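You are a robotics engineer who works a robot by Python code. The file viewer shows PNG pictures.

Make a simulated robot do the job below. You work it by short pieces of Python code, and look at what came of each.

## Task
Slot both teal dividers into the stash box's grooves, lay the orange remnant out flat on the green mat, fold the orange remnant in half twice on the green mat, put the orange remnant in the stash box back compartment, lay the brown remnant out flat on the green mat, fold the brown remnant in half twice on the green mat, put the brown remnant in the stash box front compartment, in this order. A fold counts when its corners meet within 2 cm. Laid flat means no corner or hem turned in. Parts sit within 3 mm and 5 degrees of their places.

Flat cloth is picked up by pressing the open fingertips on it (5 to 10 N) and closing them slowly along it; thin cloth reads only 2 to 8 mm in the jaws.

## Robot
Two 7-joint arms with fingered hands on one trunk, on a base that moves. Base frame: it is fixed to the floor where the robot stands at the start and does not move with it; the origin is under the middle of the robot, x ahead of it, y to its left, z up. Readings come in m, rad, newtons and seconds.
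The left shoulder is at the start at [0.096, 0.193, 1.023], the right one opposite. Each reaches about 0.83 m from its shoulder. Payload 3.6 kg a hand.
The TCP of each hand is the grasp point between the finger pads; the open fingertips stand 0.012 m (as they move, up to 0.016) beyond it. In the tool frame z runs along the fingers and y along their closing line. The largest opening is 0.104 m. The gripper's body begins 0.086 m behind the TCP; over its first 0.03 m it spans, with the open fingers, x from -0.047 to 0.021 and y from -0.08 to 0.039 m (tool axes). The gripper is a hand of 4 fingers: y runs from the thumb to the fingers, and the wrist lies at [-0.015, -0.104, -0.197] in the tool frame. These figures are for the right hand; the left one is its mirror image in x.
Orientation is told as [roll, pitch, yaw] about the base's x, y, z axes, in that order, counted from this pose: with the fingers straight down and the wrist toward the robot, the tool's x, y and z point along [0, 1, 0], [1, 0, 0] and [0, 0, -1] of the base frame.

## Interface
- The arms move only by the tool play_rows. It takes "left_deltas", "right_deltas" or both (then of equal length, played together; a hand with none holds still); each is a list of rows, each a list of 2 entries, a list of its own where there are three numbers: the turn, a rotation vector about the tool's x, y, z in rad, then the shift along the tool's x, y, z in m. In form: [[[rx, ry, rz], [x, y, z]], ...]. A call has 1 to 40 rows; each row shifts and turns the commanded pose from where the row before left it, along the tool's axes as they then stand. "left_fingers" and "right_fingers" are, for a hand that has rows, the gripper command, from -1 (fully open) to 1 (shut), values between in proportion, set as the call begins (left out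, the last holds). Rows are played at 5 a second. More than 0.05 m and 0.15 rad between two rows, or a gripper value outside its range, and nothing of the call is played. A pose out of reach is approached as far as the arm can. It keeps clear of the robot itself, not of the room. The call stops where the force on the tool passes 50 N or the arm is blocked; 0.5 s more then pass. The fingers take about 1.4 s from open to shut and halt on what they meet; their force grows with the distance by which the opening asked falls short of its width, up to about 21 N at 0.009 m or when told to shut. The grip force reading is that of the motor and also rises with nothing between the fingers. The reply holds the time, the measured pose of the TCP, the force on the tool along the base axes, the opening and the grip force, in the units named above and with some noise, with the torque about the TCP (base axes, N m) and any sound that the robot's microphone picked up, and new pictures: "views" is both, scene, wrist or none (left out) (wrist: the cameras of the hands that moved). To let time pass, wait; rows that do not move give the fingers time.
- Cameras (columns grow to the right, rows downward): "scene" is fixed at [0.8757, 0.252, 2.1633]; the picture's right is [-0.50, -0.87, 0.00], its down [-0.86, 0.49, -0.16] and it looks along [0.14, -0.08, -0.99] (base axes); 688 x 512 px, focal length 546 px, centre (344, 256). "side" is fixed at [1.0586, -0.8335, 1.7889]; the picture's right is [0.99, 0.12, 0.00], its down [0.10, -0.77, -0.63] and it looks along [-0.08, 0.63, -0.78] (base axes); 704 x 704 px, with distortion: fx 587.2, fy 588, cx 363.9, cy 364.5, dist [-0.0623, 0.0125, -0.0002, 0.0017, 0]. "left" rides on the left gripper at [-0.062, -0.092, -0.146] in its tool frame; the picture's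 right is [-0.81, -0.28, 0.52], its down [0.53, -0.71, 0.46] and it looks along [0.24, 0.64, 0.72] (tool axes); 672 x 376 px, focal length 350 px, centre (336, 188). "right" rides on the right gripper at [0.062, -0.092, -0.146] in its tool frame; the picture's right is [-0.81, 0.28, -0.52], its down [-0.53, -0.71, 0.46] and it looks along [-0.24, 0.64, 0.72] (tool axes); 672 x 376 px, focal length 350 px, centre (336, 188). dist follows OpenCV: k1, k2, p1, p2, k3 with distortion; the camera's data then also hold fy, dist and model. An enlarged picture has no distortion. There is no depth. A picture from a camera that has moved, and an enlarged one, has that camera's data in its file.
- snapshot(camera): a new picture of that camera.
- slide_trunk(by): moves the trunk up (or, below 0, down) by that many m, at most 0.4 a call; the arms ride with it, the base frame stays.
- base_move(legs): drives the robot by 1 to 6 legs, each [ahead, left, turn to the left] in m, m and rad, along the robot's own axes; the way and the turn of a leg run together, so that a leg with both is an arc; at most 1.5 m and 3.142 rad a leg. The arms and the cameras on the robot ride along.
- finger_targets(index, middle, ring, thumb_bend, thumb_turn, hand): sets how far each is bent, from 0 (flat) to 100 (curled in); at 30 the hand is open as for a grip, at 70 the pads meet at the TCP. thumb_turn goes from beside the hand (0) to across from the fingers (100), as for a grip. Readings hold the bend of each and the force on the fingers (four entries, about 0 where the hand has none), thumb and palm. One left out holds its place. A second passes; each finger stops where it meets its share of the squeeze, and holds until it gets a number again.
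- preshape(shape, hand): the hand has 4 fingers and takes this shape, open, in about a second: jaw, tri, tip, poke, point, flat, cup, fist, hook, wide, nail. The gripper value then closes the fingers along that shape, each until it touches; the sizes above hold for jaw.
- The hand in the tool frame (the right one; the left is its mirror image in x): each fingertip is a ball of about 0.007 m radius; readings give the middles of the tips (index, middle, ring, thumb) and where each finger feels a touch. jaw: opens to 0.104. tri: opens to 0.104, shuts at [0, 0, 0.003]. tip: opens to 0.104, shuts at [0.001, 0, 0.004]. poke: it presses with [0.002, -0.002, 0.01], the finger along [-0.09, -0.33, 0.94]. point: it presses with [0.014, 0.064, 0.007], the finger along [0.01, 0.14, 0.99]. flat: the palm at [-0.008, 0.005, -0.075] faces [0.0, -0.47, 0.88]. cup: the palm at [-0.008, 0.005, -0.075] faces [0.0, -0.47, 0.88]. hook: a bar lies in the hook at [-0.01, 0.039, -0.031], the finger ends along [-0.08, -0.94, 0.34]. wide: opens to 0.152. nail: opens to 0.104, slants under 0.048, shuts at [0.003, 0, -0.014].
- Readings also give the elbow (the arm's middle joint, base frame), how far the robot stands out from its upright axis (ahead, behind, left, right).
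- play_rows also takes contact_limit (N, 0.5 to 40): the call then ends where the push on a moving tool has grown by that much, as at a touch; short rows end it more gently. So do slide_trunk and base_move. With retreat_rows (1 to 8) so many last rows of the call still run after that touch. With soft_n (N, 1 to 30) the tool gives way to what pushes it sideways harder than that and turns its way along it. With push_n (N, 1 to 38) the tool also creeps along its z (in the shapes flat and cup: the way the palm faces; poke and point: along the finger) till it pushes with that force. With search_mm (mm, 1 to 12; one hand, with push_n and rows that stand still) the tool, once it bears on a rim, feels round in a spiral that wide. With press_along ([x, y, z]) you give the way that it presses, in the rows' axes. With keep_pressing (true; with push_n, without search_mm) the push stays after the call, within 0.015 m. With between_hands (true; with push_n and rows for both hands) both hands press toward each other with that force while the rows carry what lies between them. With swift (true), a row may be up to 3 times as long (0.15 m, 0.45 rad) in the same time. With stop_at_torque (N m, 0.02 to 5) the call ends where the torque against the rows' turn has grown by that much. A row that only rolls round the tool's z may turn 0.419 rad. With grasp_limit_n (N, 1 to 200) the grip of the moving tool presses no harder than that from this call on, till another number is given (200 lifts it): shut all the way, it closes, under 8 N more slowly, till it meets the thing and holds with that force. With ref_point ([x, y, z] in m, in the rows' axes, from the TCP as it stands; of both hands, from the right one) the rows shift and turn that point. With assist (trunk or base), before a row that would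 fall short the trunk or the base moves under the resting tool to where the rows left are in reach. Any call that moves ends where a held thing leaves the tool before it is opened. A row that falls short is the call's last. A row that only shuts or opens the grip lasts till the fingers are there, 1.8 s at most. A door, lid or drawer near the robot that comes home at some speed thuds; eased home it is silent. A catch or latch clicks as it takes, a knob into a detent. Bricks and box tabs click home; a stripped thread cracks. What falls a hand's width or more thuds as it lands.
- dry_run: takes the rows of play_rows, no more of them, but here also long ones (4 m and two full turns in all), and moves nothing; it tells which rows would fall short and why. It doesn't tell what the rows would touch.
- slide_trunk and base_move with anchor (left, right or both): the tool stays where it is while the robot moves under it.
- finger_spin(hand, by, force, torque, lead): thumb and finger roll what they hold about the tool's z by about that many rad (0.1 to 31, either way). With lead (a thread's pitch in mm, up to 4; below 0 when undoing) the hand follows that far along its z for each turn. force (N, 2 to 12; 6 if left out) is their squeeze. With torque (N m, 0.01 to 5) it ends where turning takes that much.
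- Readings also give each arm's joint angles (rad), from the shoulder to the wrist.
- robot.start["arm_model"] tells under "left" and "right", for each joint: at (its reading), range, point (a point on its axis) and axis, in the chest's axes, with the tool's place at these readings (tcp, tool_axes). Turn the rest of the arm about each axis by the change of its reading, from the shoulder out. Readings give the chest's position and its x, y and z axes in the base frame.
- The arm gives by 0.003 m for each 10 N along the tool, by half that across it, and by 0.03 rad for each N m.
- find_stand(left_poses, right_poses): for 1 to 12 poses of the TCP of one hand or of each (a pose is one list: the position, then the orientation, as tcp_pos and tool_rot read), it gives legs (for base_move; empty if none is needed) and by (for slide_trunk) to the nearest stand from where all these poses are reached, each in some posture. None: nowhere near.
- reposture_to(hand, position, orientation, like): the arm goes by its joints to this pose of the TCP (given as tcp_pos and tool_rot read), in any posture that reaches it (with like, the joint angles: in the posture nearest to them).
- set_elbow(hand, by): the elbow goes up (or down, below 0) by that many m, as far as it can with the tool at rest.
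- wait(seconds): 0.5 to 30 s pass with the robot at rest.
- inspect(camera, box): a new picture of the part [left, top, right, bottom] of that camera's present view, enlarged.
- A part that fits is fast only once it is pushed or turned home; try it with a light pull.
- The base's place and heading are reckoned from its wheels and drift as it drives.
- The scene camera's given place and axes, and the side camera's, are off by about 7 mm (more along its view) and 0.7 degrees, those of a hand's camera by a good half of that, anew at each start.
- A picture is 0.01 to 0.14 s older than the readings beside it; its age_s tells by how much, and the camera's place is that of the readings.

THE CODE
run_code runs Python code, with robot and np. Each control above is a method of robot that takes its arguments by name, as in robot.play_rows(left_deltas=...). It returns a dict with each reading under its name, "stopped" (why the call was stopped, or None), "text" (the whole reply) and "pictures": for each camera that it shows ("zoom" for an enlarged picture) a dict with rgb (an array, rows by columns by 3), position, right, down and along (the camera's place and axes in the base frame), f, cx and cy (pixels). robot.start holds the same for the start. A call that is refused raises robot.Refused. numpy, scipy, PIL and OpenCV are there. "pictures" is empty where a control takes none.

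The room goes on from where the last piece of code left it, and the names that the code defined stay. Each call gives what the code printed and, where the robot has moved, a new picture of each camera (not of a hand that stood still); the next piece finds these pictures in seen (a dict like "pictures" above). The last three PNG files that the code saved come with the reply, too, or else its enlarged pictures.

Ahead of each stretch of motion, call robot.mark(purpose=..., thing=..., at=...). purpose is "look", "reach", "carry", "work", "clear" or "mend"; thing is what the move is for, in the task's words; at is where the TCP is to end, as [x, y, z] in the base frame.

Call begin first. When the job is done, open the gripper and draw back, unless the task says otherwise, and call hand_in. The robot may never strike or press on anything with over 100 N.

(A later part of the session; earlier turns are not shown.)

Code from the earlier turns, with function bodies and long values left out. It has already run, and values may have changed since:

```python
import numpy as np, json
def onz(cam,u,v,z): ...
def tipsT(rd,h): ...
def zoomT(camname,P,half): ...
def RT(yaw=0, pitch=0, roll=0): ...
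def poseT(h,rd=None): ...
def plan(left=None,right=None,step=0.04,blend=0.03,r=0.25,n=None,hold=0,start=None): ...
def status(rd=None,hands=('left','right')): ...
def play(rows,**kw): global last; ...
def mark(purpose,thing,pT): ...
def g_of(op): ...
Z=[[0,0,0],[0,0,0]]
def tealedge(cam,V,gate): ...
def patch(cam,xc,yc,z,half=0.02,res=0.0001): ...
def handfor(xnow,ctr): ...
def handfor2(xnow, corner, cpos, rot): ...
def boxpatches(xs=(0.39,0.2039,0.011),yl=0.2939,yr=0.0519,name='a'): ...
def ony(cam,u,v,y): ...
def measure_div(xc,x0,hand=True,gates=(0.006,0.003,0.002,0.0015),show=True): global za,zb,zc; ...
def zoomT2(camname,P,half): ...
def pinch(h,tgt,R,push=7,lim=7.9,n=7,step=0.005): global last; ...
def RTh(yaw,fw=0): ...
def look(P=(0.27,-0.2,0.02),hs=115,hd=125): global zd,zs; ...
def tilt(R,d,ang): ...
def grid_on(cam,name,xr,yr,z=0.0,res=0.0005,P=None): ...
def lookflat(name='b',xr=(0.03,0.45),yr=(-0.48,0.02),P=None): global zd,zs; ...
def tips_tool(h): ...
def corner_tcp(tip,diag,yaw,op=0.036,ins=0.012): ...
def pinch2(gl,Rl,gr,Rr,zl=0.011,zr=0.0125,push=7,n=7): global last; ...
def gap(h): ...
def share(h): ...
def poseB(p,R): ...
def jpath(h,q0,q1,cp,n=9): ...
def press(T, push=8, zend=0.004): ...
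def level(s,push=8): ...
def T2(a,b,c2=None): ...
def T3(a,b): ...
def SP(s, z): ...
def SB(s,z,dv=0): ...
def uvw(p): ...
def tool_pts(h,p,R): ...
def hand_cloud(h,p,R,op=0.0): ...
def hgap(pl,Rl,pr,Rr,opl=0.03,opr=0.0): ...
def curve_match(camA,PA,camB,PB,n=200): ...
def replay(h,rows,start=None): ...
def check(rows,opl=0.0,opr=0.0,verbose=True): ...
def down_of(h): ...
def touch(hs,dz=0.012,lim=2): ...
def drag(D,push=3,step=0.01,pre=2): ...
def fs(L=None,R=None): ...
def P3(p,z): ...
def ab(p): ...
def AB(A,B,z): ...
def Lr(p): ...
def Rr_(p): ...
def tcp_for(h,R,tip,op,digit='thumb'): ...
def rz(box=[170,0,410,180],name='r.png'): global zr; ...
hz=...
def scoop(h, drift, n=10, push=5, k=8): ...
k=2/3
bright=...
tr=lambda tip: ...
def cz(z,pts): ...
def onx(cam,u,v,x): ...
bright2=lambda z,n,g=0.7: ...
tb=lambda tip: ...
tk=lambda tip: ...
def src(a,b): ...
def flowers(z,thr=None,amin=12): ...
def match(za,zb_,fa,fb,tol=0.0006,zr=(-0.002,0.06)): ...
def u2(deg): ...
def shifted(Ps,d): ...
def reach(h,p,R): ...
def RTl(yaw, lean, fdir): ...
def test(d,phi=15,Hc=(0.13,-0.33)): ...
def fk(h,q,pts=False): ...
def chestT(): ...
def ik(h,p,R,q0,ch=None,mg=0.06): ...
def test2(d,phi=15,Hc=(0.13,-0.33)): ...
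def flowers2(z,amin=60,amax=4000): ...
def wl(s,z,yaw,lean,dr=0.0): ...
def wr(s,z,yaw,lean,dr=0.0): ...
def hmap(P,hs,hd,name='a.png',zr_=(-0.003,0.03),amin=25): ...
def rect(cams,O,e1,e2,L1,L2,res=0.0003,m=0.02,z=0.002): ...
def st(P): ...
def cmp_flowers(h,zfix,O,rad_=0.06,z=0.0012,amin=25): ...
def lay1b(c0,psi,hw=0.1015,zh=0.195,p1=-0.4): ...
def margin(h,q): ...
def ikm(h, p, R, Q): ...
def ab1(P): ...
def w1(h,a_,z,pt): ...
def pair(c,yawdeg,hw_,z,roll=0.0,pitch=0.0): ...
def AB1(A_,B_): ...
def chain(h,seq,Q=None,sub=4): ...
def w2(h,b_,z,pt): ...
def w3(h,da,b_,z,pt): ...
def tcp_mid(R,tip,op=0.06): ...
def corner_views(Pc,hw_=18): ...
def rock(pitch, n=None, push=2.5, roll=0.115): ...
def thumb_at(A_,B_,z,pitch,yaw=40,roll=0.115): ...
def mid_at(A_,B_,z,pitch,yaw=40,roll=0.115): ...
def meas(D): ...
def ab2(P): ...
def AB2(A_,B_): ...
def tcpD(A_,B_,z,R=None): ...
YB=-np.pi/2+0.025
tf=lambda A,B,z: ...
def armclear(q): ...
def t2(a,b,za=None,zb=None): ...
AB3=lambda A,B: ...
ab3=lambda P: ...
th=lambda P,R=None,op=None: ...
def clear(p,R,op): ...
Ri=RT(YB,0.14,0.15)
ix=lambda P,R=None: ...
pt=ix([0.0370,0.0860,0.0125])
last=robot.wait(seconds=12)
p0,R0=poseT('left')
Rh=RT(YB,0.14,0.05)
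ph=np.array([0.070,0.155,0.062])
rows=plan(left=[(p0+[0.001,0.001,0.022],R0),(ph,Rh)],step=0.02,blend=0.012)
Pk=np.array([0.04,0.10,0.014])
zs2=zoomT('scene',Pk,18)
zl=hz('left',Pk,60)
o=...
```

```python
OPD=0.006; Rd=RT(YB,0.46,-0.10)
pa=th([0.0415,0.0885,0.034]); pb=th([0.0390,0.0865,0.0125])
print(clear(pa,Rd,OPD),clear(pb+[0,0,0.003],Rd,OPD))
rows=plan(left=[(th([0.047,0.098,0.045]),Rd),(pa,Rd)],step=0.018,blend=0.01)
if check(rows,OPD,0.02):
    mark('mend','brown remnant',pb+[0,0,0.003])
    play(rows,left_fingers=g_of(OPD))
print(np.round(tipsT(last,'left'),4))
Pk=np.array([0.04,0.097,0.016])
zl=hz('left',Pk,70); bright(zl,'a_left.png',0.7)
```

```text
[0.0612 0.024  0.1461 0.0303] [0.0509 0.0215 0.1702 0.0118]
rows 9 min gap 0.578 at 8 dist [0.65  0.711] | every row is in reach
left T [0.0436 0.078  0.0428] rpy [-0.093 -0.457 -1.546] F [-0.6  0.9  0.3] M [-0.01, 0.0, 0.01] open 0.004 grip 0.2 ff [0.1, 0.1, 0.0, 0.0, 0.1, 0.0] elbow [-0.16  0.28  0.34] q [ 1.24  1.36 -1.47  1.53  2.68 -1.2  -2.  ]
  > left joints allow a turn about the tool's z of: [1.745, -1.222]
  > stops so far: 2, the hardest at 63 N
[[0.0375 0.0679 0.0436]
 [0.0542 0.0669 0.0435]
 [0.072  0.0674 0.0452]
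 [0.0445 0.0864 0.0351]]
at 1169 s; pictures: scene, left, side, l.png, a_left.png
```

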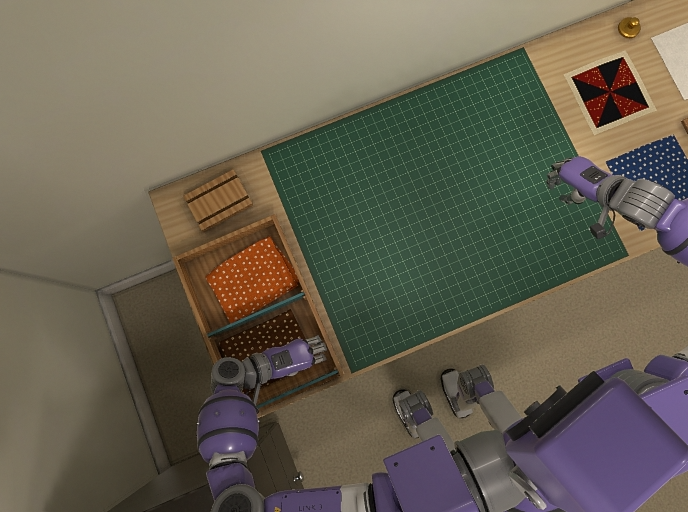

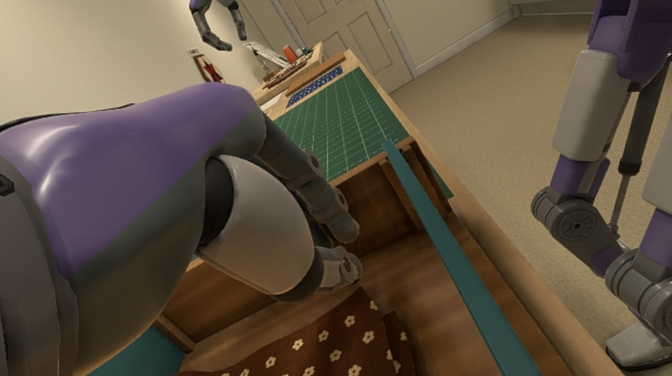

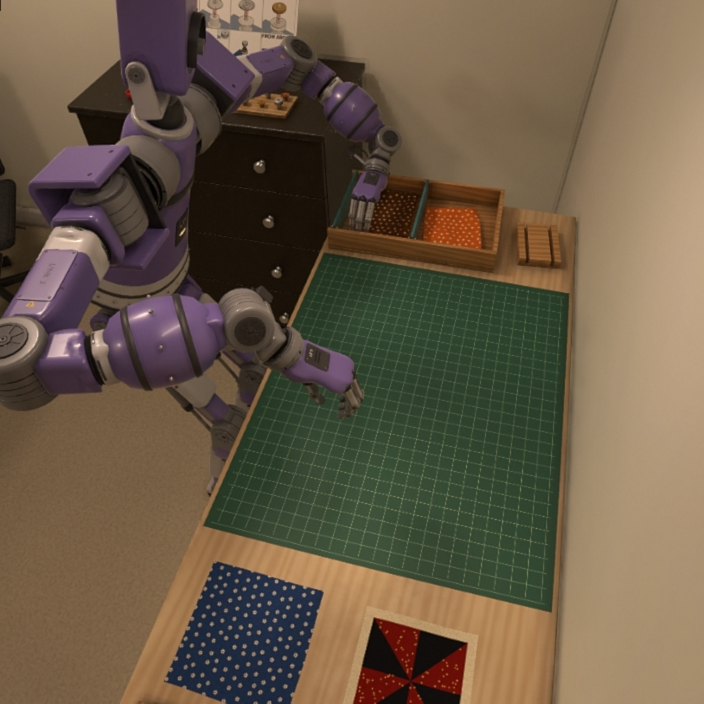

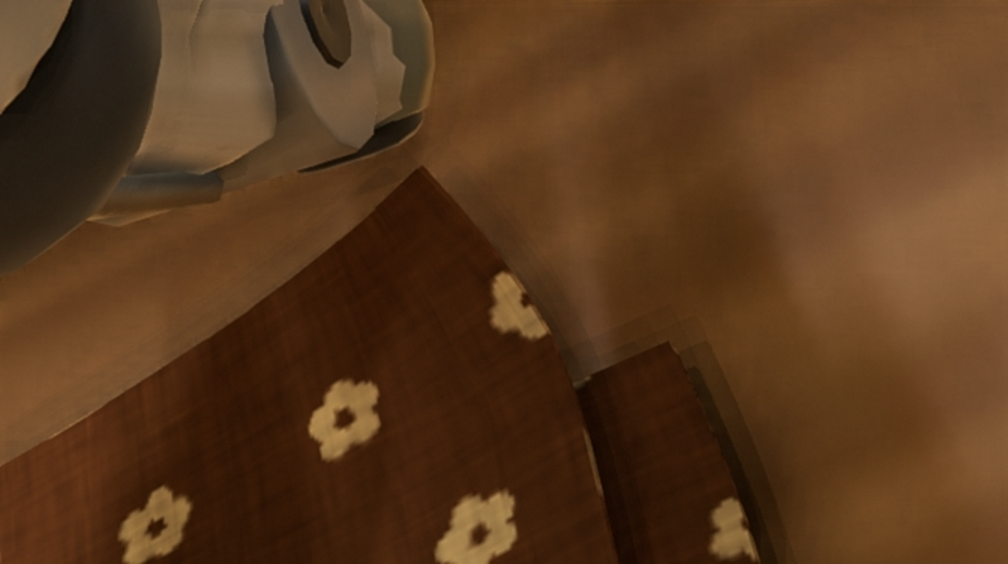

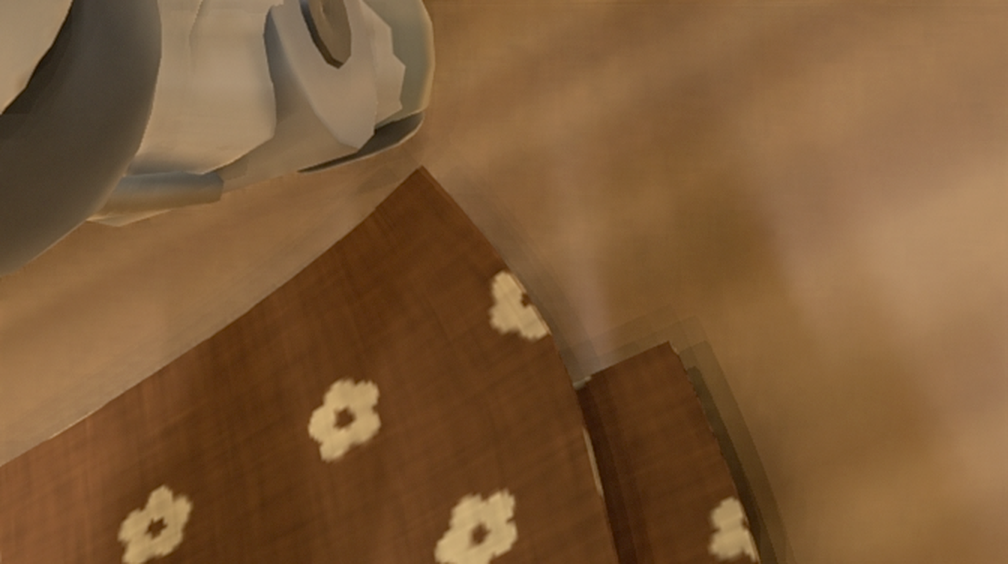

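```python
print(np.round(onz(zl,422*k,166*k,0.0213),4),np.round(onz(zl,669*k,342*k,0.0085),4))
p0,R0=poseT('left'); t0=np.array(tipsT(last,'left'))[3]; off=p0-t0
pa=np.array([0.0412,0.0878,0.028])+off; pb=np.array([0.0395,0.0870,0.0125])+off
mark('mend','brown remnant',pb+[0,0,0.003])
play(plan(left=[(pa,R0),(pb,R0)],step=0.004,blend=0.002,r=0),contact_limit=2.5)
print(np.round(tipsT(last,'left'),4))
zl=hz('left',Pk,70); bright(zl,'a_left.png',0.7)
```

```text
[0.0426 0.0885 0.0213] [0.0318 0.1002 0.0085]
STOPPED: stopped in row 7 (left hand): the force on the tool changed by as much as was asked; the commanded pose now lies on the row's line, as far along as the tool got
left T [0.0393 0.0801 0.0243] rpy [-0.094 -0.456 -1.546] F [-0.7 -0.5  0.1] M [-0.03, 0.0, 0.04] open 0.0062 grip 0.1 ff [0.1, 0.0, 0.1, 0.0, 0.6, 0.0] elbow [-0.16  0.28  0.33] q [ 1.2   1.34 -1.47  1.49  2.69 -1.19 -2.05]
  > left_touch: [-, -, -, [-0.0032, -0.0139, 0.0123]]
  > left joints allow a turn about the tool's z of: [1.745, -0.698]
  > stops so far: 2, the hardest at 63 N
  > stopped in row 7 (left hand): the force on the tool changed by as much as was asked; the commanded pose now lies on the row's line, as far along as the tool got
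[[0.0332 0.07   0.0251]
 [0.0499 0.069  0.0249]
 [0.0677 0.0695 0.0266]
 [0.0385 0.0897 0.0165]]
at 1171 s; pictures: scene, left, side, l.png, a_left.png
```

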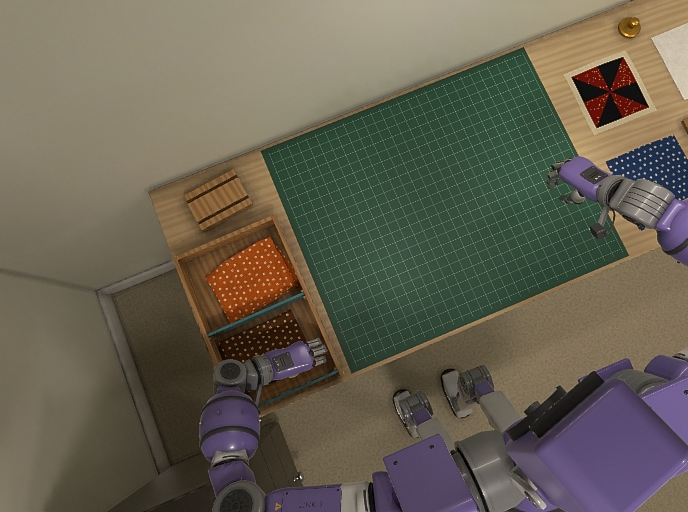

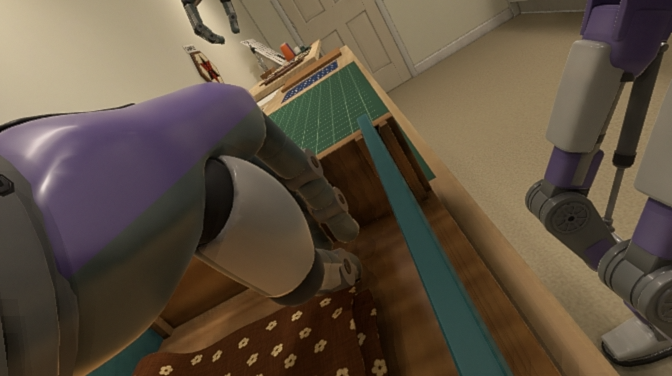

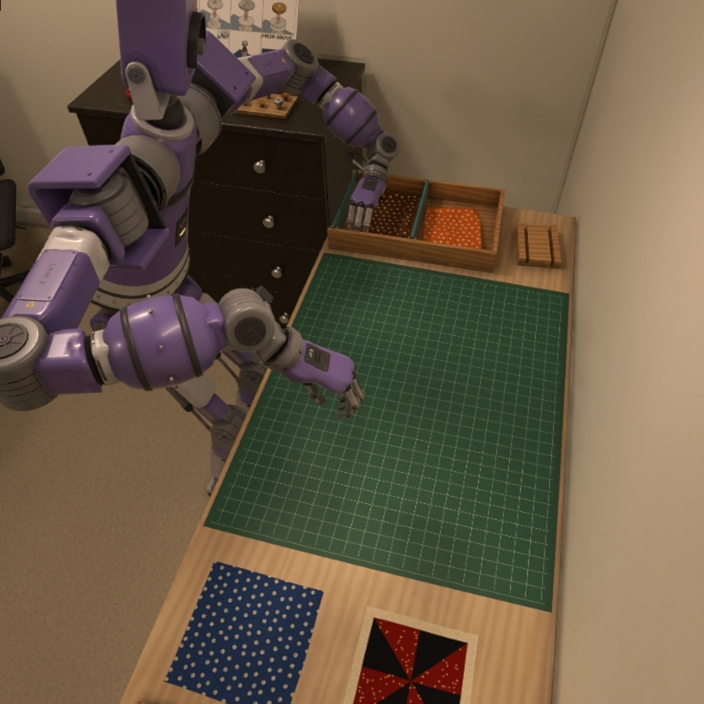

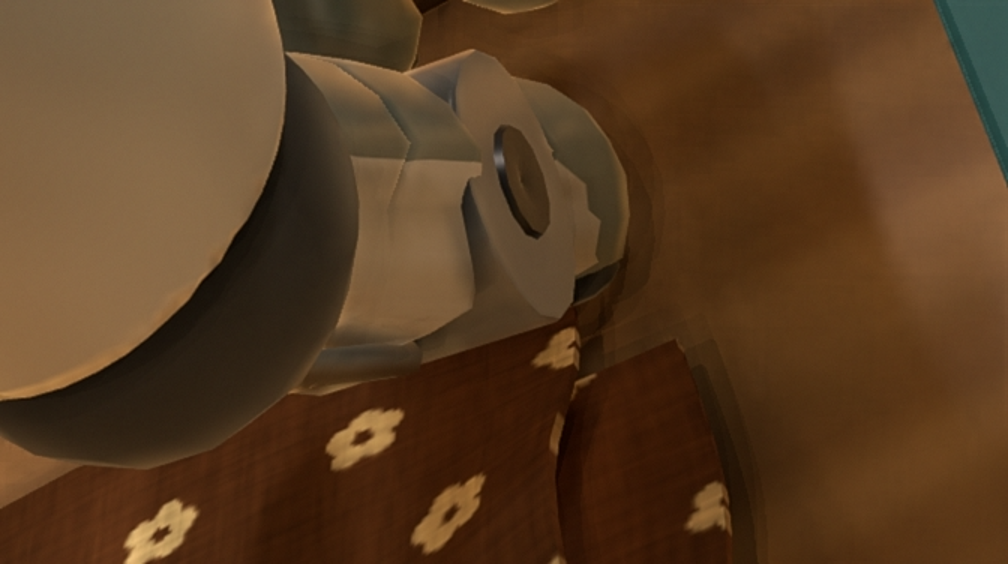

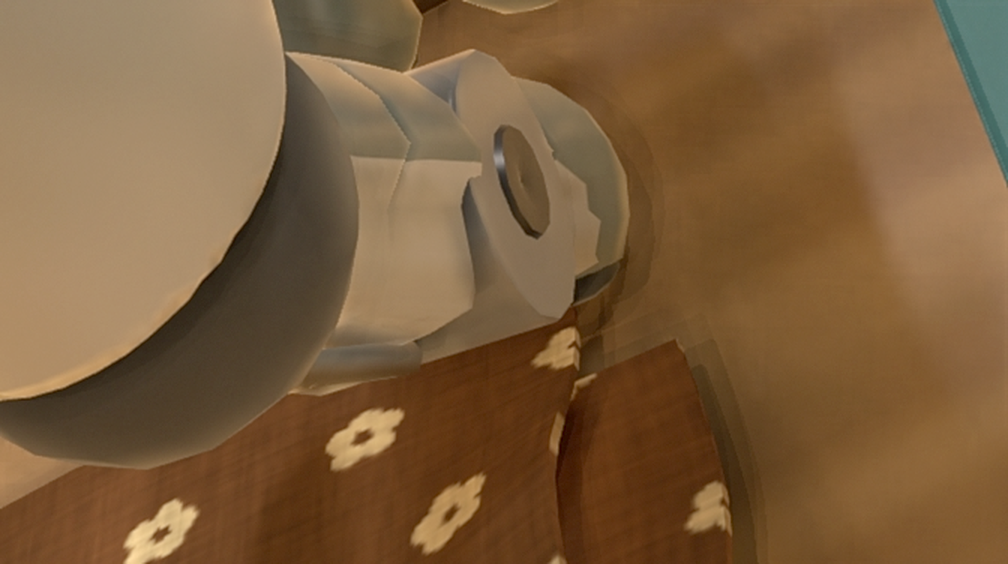

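```python
p0,R0=poseT('left')
mark('mend','brown remnant',p0+[0.0,0.009,0])
drag({'left':(0.0,0.009)},push=1.5,step=0.004,pre=0)
print(np.round(tipsT(last,'left'),4))
Pk=np.array([0.04,0.11,0.016])
zl=hz('left',Pk,100); bright(zl,'a_left.png',0.7)
```

```text
left T [0.039  0.0887 0.024 ] rpy [-0.094 -0.455 -1.545] F [0.2 0.  2.7] M [0.0, 0.04, -0.01] open 0.0055 grip 0.1 ff [0.0, 0.0, 0.0, 0.0, 1.9, 0.0] elbow [-0.16  0.28  0.33] q [ 1.2   1.34 -1.47  1.46  2.69 -1.22 -2.06]
  > left_touch: [-, -, -, [-0.0043, -0.0141, 0.0118]]
  > left joints allow a turn about the tool's z of: [1.745, -0.524]
  > stops so far: 2, the hardest at 63 N
[[0.0329 0.0785 0.0248]
 [0.0497 0.0775 0.0246]
 [0.0674 0.078  0.0263]
 [0.038  0.0964 0.017 ]]
at 1172 s; pictures: scene, left, side, l.png, a_left.png
```

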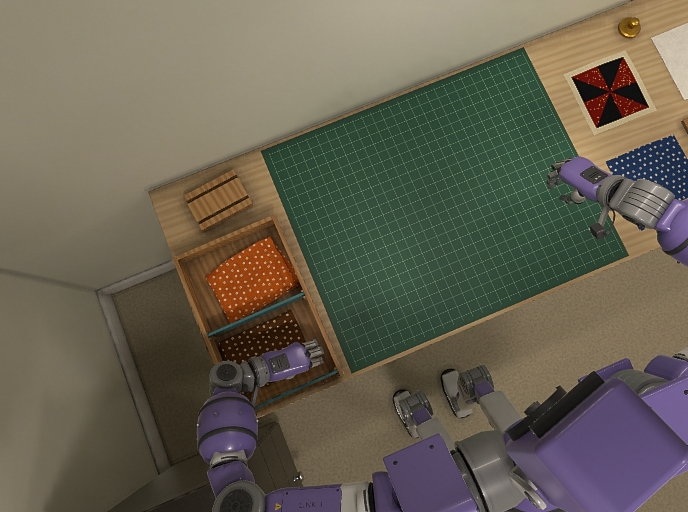

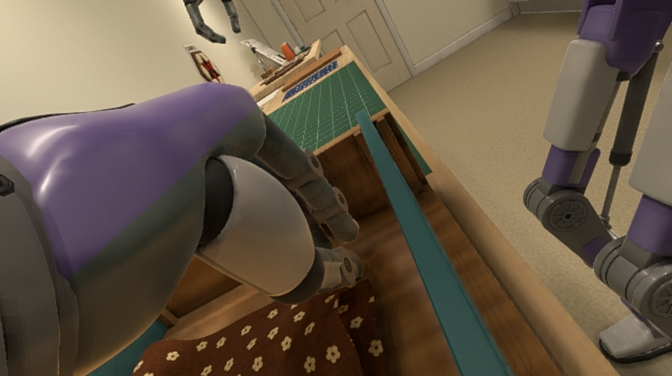

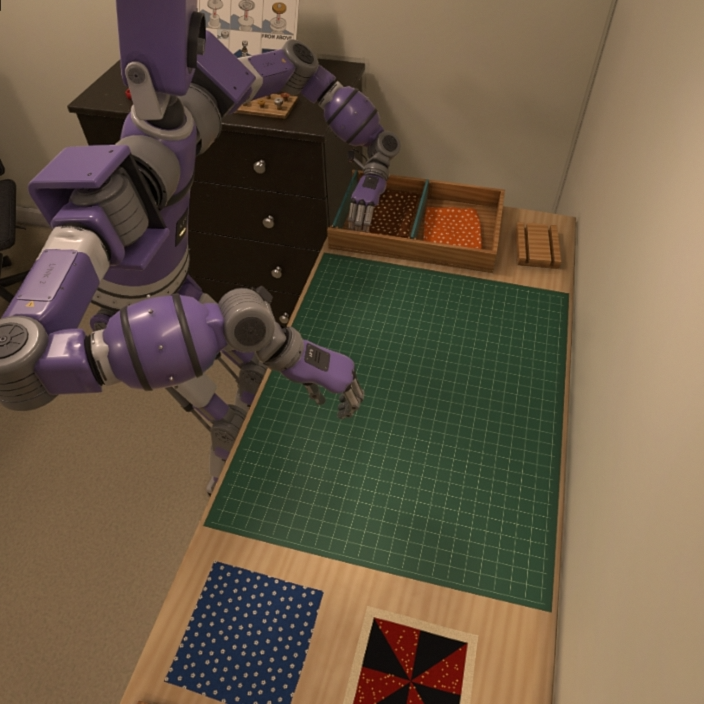

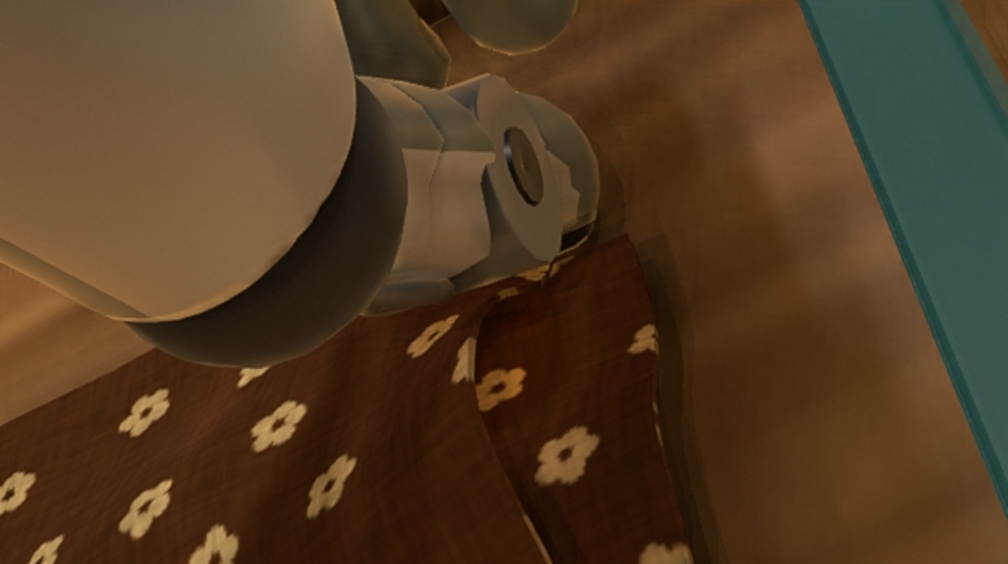

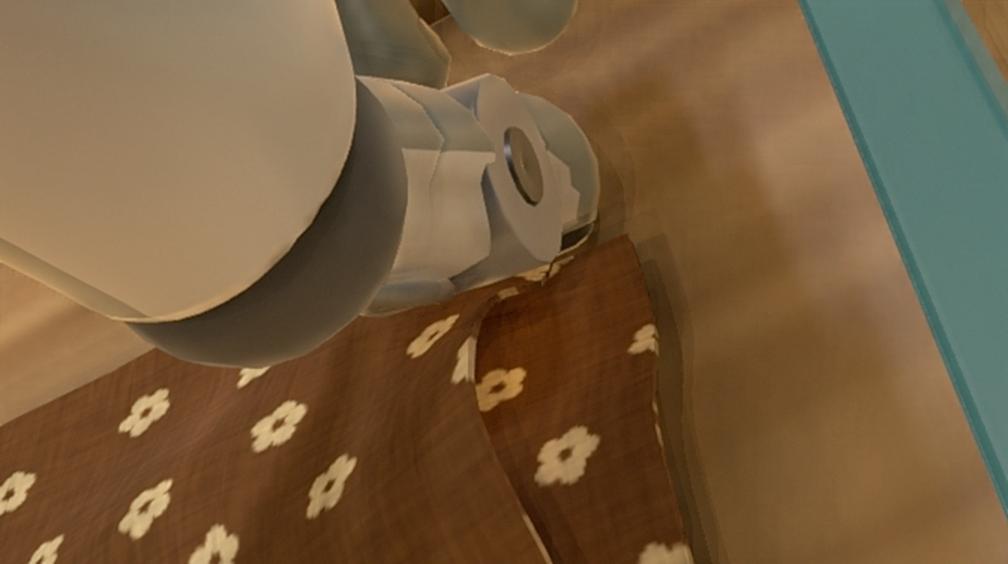

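```python
p0,R0=poseT('left')
Rh=RT(YB,0.2,-0.05); ph=np.array([0.066,0.150,0.066])
rows=plan(left=[(p0+[0.0,-0.002,0.030],R0),(ph,Rh)],step=0.018,blend=0.012)
if check(rows,OPD,0.02):
    mark('clear','brown remnant',ph)
    play(rows)
Pk=np.array([0.04,0.10,0.014])
zs2=zoomT('scene',Pk,18); bright2(zs2,'a_scene.png',0.7)
zl=hz('left',Pk,60); bright(zl,'a_left.png',0.7)
```

```text
rows 8 min gap 0.583 at 1 dist [0.657 0.708] | every row is in reach
left T [0.0683 0.1501 0.065 ] rpy [-0.057 -0.201 -1.547] F [0.5 0.1 0.9] M [0.02, 0.01, 0.03] open 0.006 grip 0.0 ff [0.0, 0.1, 0.0, 0.0, 0.1, 0.0] elbow [-0.17  0.28  0.36] q [ 1.33  1.43 -1.38  1.5   2.42 -1.26 -1.82]
  > left joints allow a turn about the tool's z of: [1.745, -1.047]
  > stops so far: 2, the hardest at 63 N
at 1174 s; pictures: scene, left, side, a_scene.png, l.png, a_left.png
```

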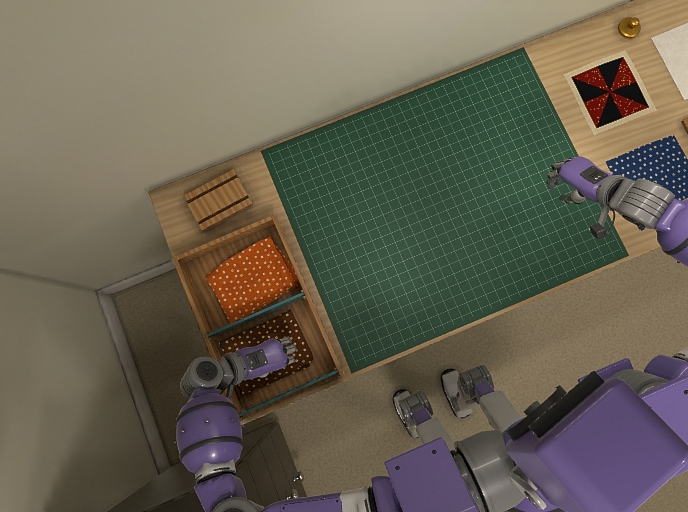

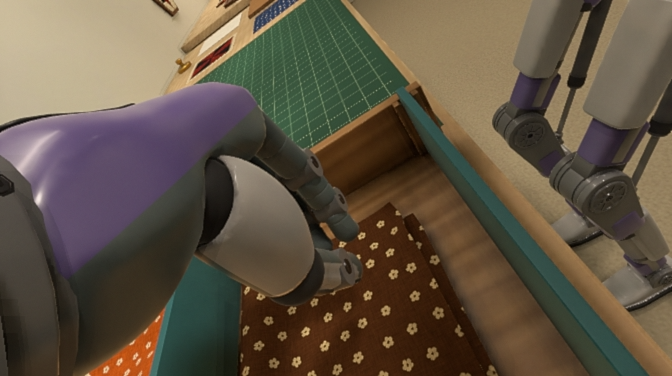

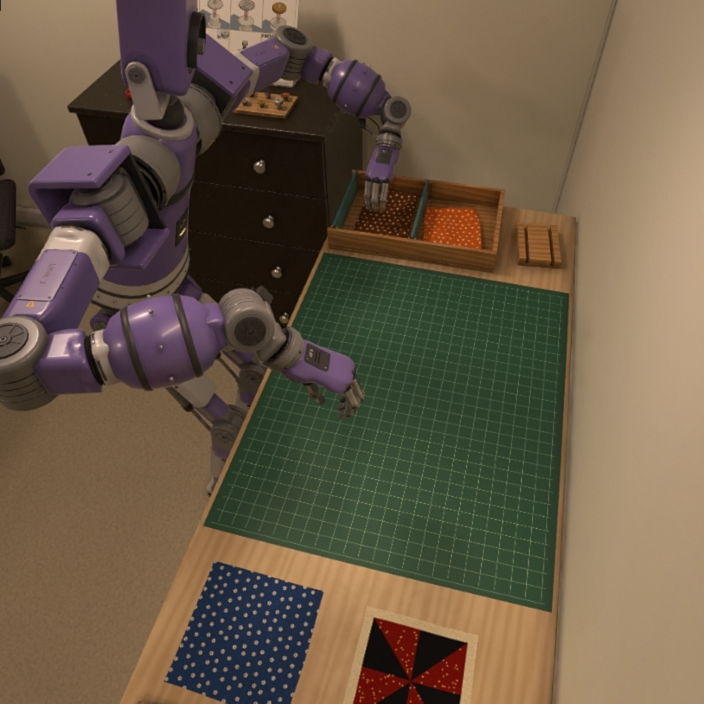

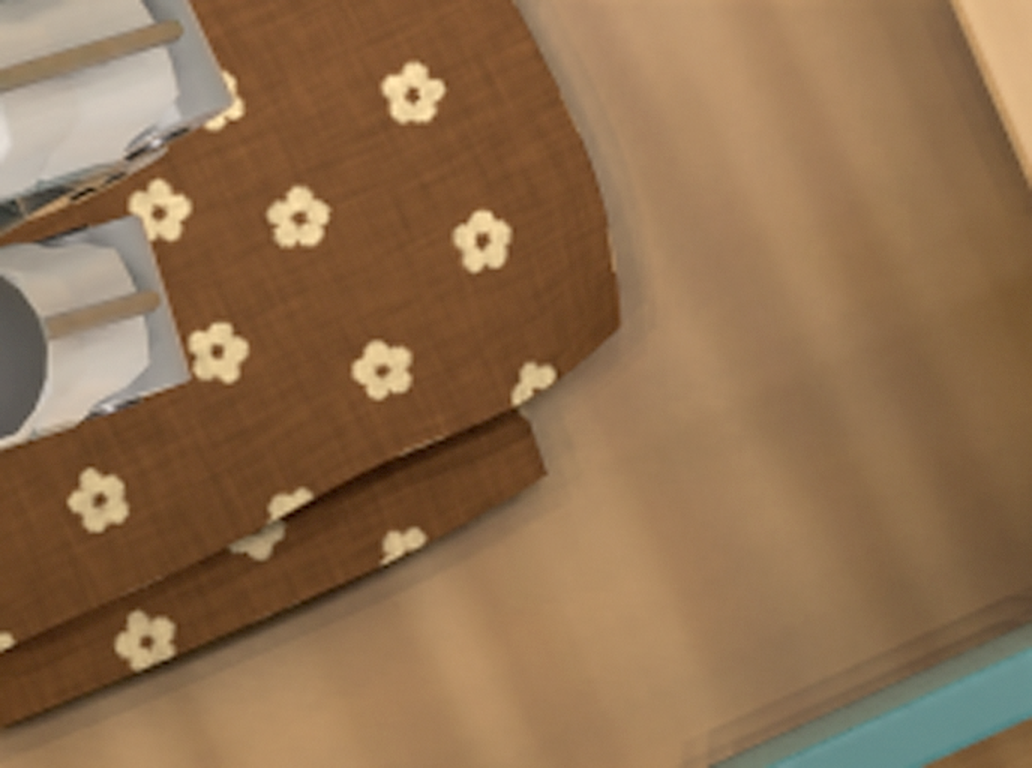

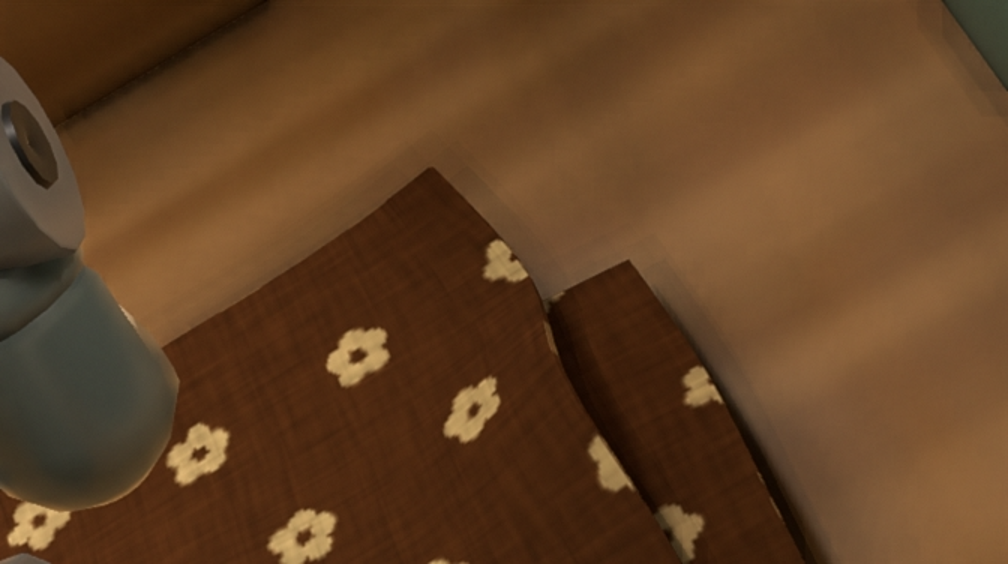

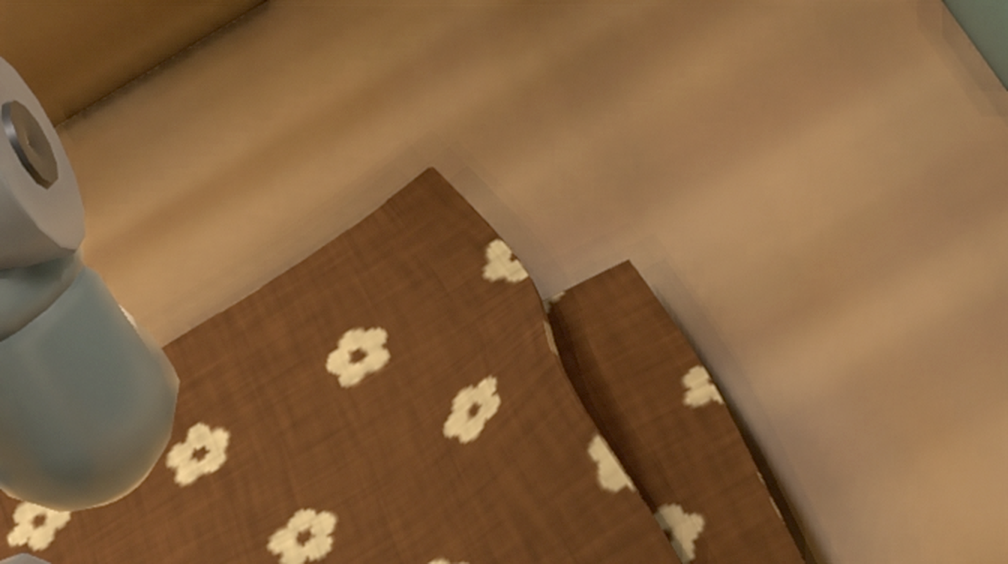

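```python
o=meas({'D':[(zs2,620,324),(zl,432,167)],'W':[(zs2,546,473),(zl,629,261)],'fh':[(zs2,533,383),(zl,504,261)],'f1':[(zs2,482,241),(zl,358,356)],'f2':[(zs2,383,370),(zl,472,409)]})
for n_,v in o.items(): print(n_,np.round(v,4))
print(np.round(o['D']-o['W'],4))
```

```text
D [-0.2341  0.0685  0.0187] [0.0009, 0.0009]
W [-0.2507  0.0685  0.0109] [0.0009, 0.0009]
fh [-0.2432  0.0736  0.0153] [0.0009, 0.0009]
f1 [-0.2335  0.0846  0.0132] [0.0008, 0.0008]
f2 [-0.2488  0.0873  0.0159] [0.0008, 0.0008]
{'W-D': 0.0183, 'fh-D': 0.011, 'fh-W': 0.01, 'f1-D': 0.017, 'f1-W': 0.0237, 'f1-fh': 0.0149, 'f2-D': 0.024, 'f2-W': 0.0195, 'f2-fh': 0.0148, 'f2-f1': 0.0158}
D [0.042  0.0884 0.0187]
W [0.0314 0.1011 0.0109]
fh [0.04   0.0987 0.0153]
f1 [0.0548 0.0982 0.0132]
f2 [0.0469 0.1117 0.0159]
[ 0.0106 -0.0127  0.0079]
at 1174 s; pictures: none, as the robot has not moved
```

```python
last=robot.wait(seconds=3)
Pk=np.array([0.037,0.096,0.014])
zs2=zoomT('scene',Pk,10); bright2(zs2,'a_scene.png',0.7)
zl=hz('left',Pk,36); bright(zl,'a_left.png',0.7)
print(zl['rgb'].shape,zs2['rgb'].shape)
```

```text
(376, 672, 3) (512, 688, 3)
at 1177 s; pictures: scene, side, a_scene.png, l.png, a_left.png
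```

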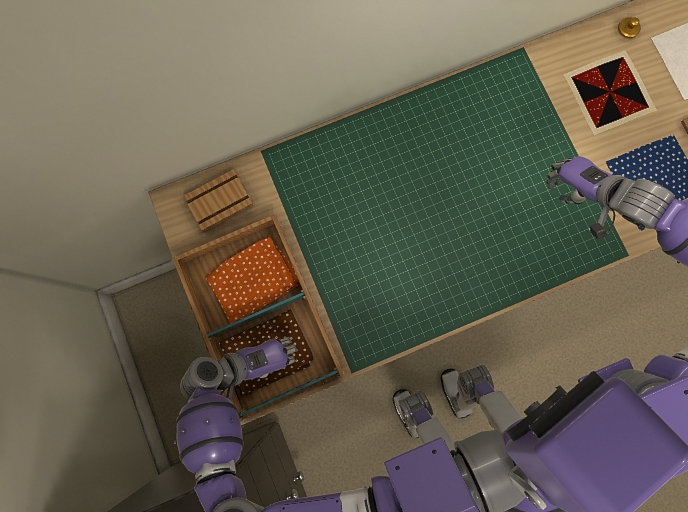

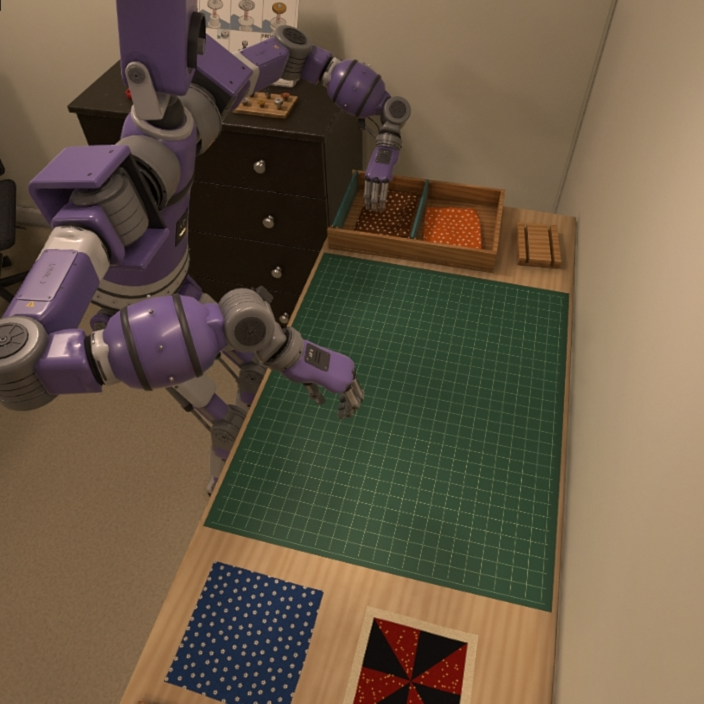

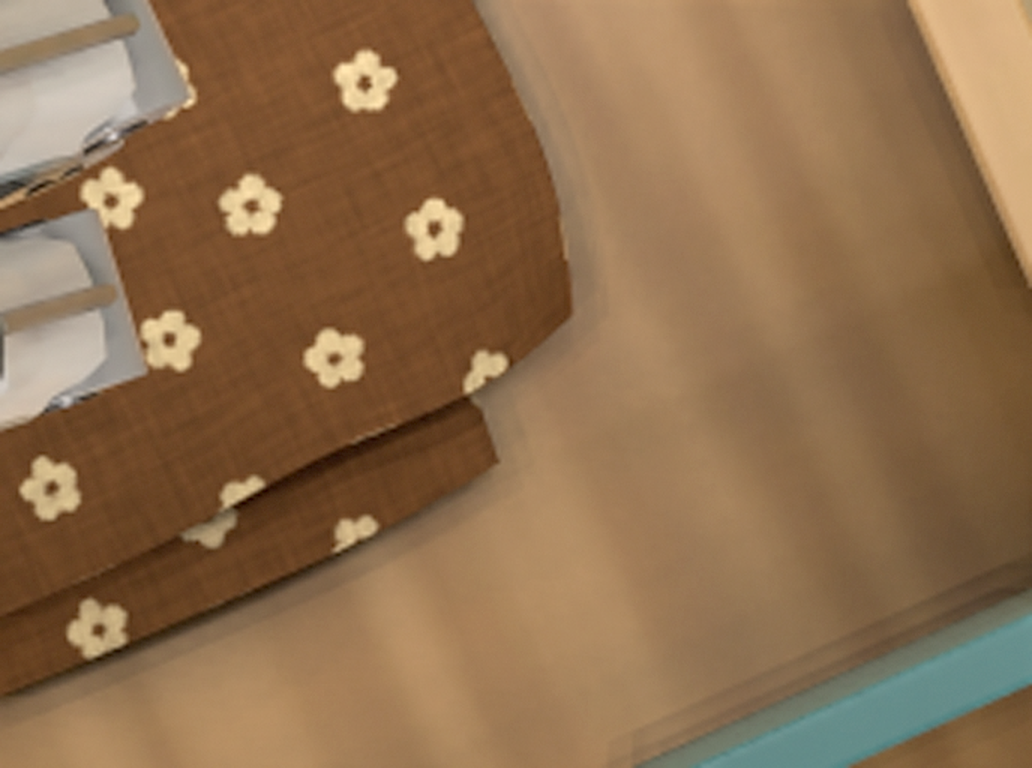

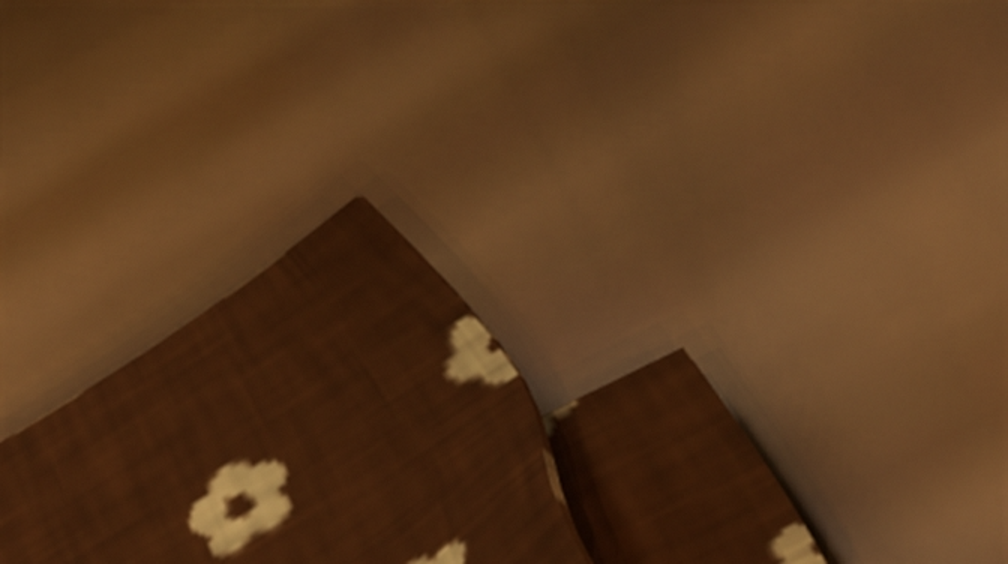

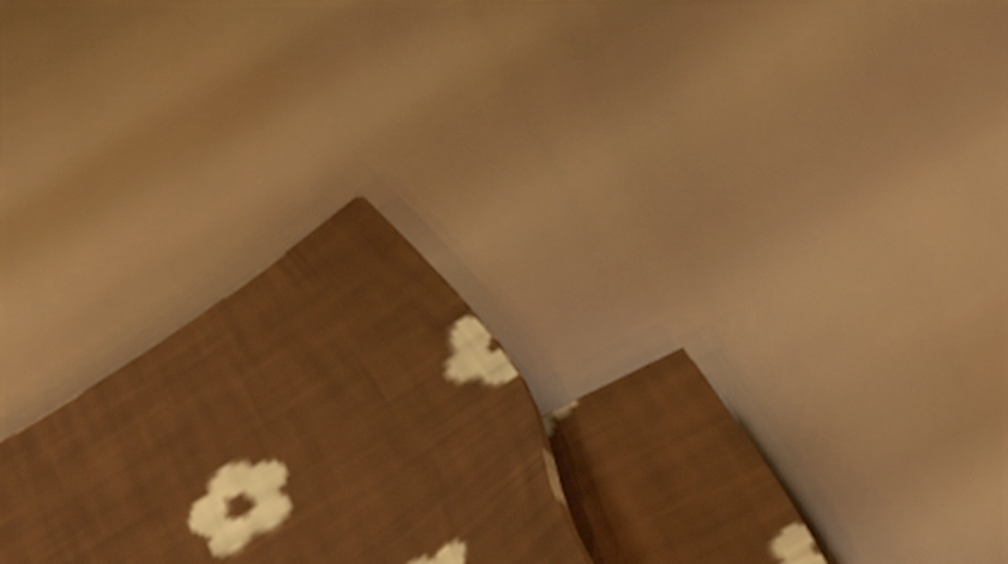

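```python
o=meas({'D':[(zs2,572,314),(zl,361,196)],'W':[(zs2,498,461),(zl,683,348)],'f1':[(zs2,434,230),(zl,239,505)]})
for n_,v in o.items(): print(n_,np.round(v,4))
print(np.round(o['D']-o['W'],4))
zo=zoomT('scene',np.array([0.29,0.165,0.014]),62); bright2(zo,'a_scene.png',0.9)
zd=zoomT('side',np.array([0.19,0.165,0.03]),100); bright2(zd,'a_side.png',0.8)
```

```text
D [-0.2341  0.0689  0.0176] [0.0005, 0.0005]
W [-0.2506  0.0689  0.0097] [0.0006, 0.0006]
f1 [-0.2334  0.085   0.0121] [0.0004, 0.0004]
{'W-D': 0.0183, 'f1-D': 0.0171, 'f1-W': 0.0237}
D [0.0423 0.0886 0.0176]
W [0.0317 0.1012 0.0097]
f1 [0.0551 0.0985 0.0121]
[ 0.0106 -0.0126  0.0079]
at 1177 s; pictures: a_scene.png, a_side.png
```

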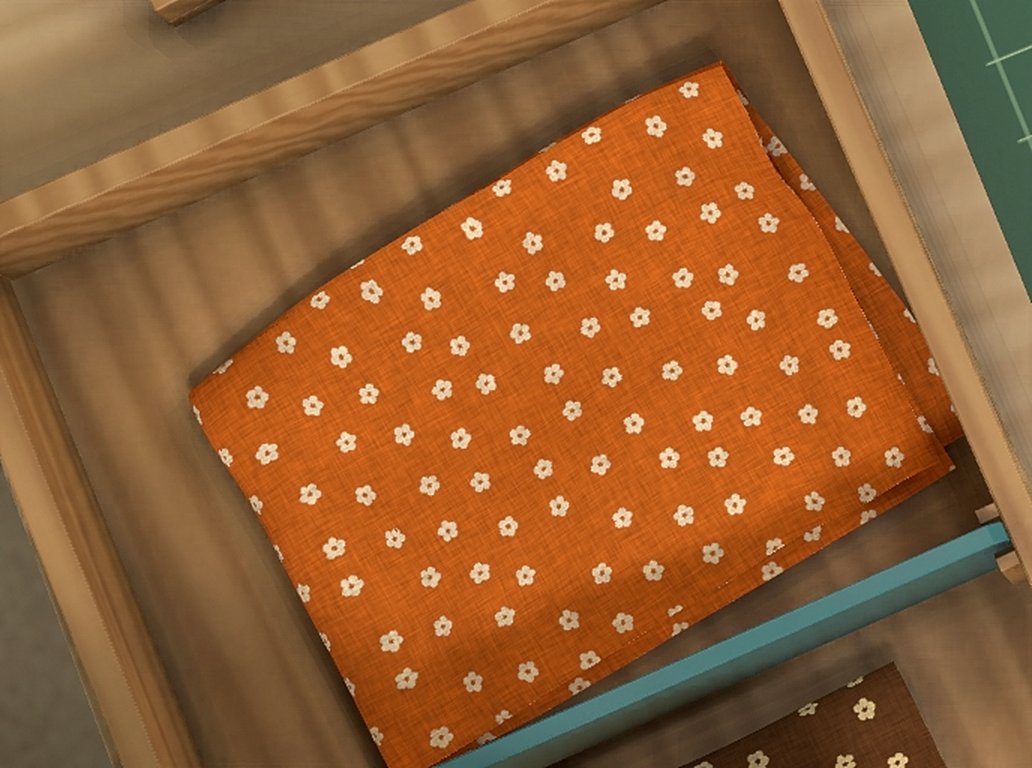

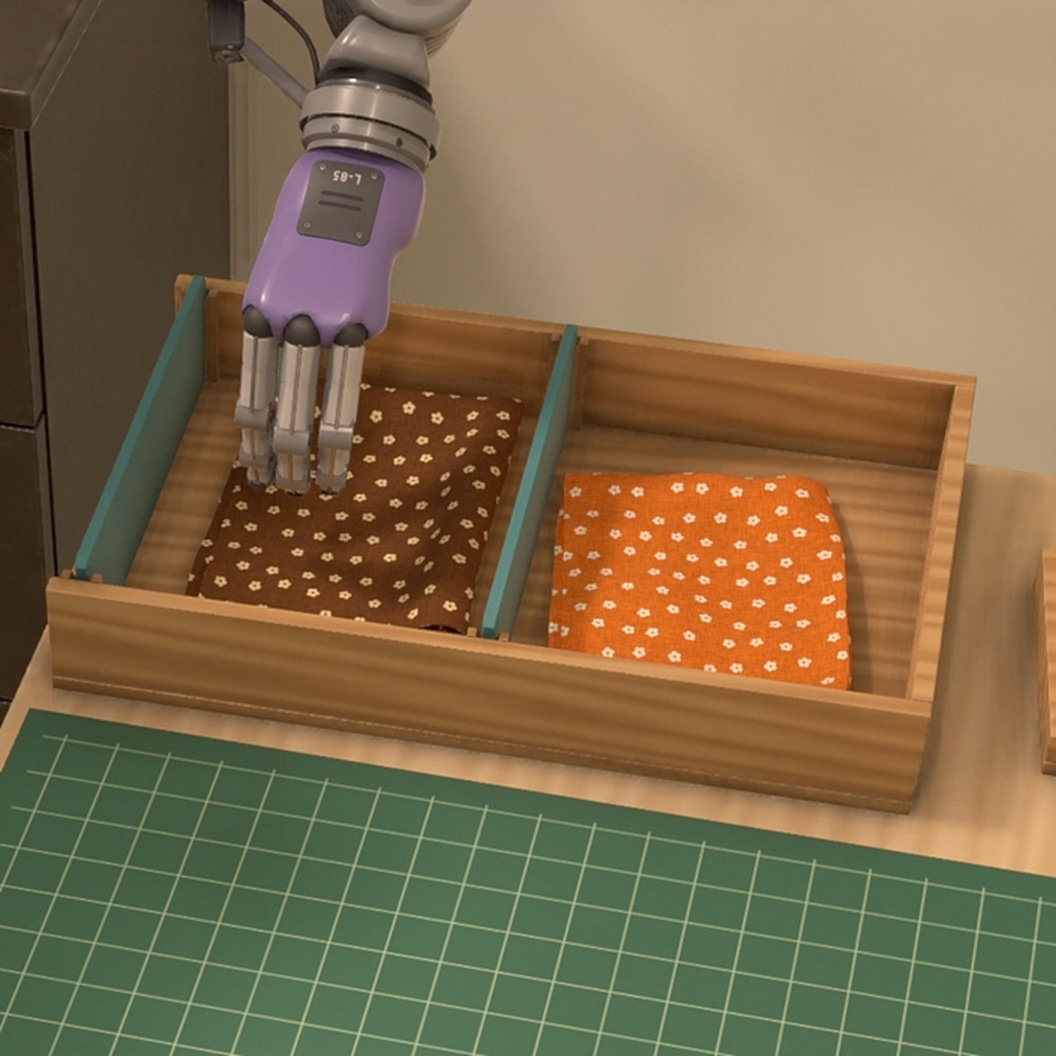

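```python
zd=zoomT('side',np.array([0.13,0.12,0.02]),32); bright2(zd,'a_side.png',0.6)
zo=zoomT('scene',np.array([0.22,0.06,0.014]),16); bright2(zo,'a_scene.png',0.8)
zl=hz('left',np.array([0.13,0.17,0.014]),260); bright(zl,'a_left.png',0.6)
```

```text
at 1177 s; pictures: a_scene.png, l.png, a_left.png
```

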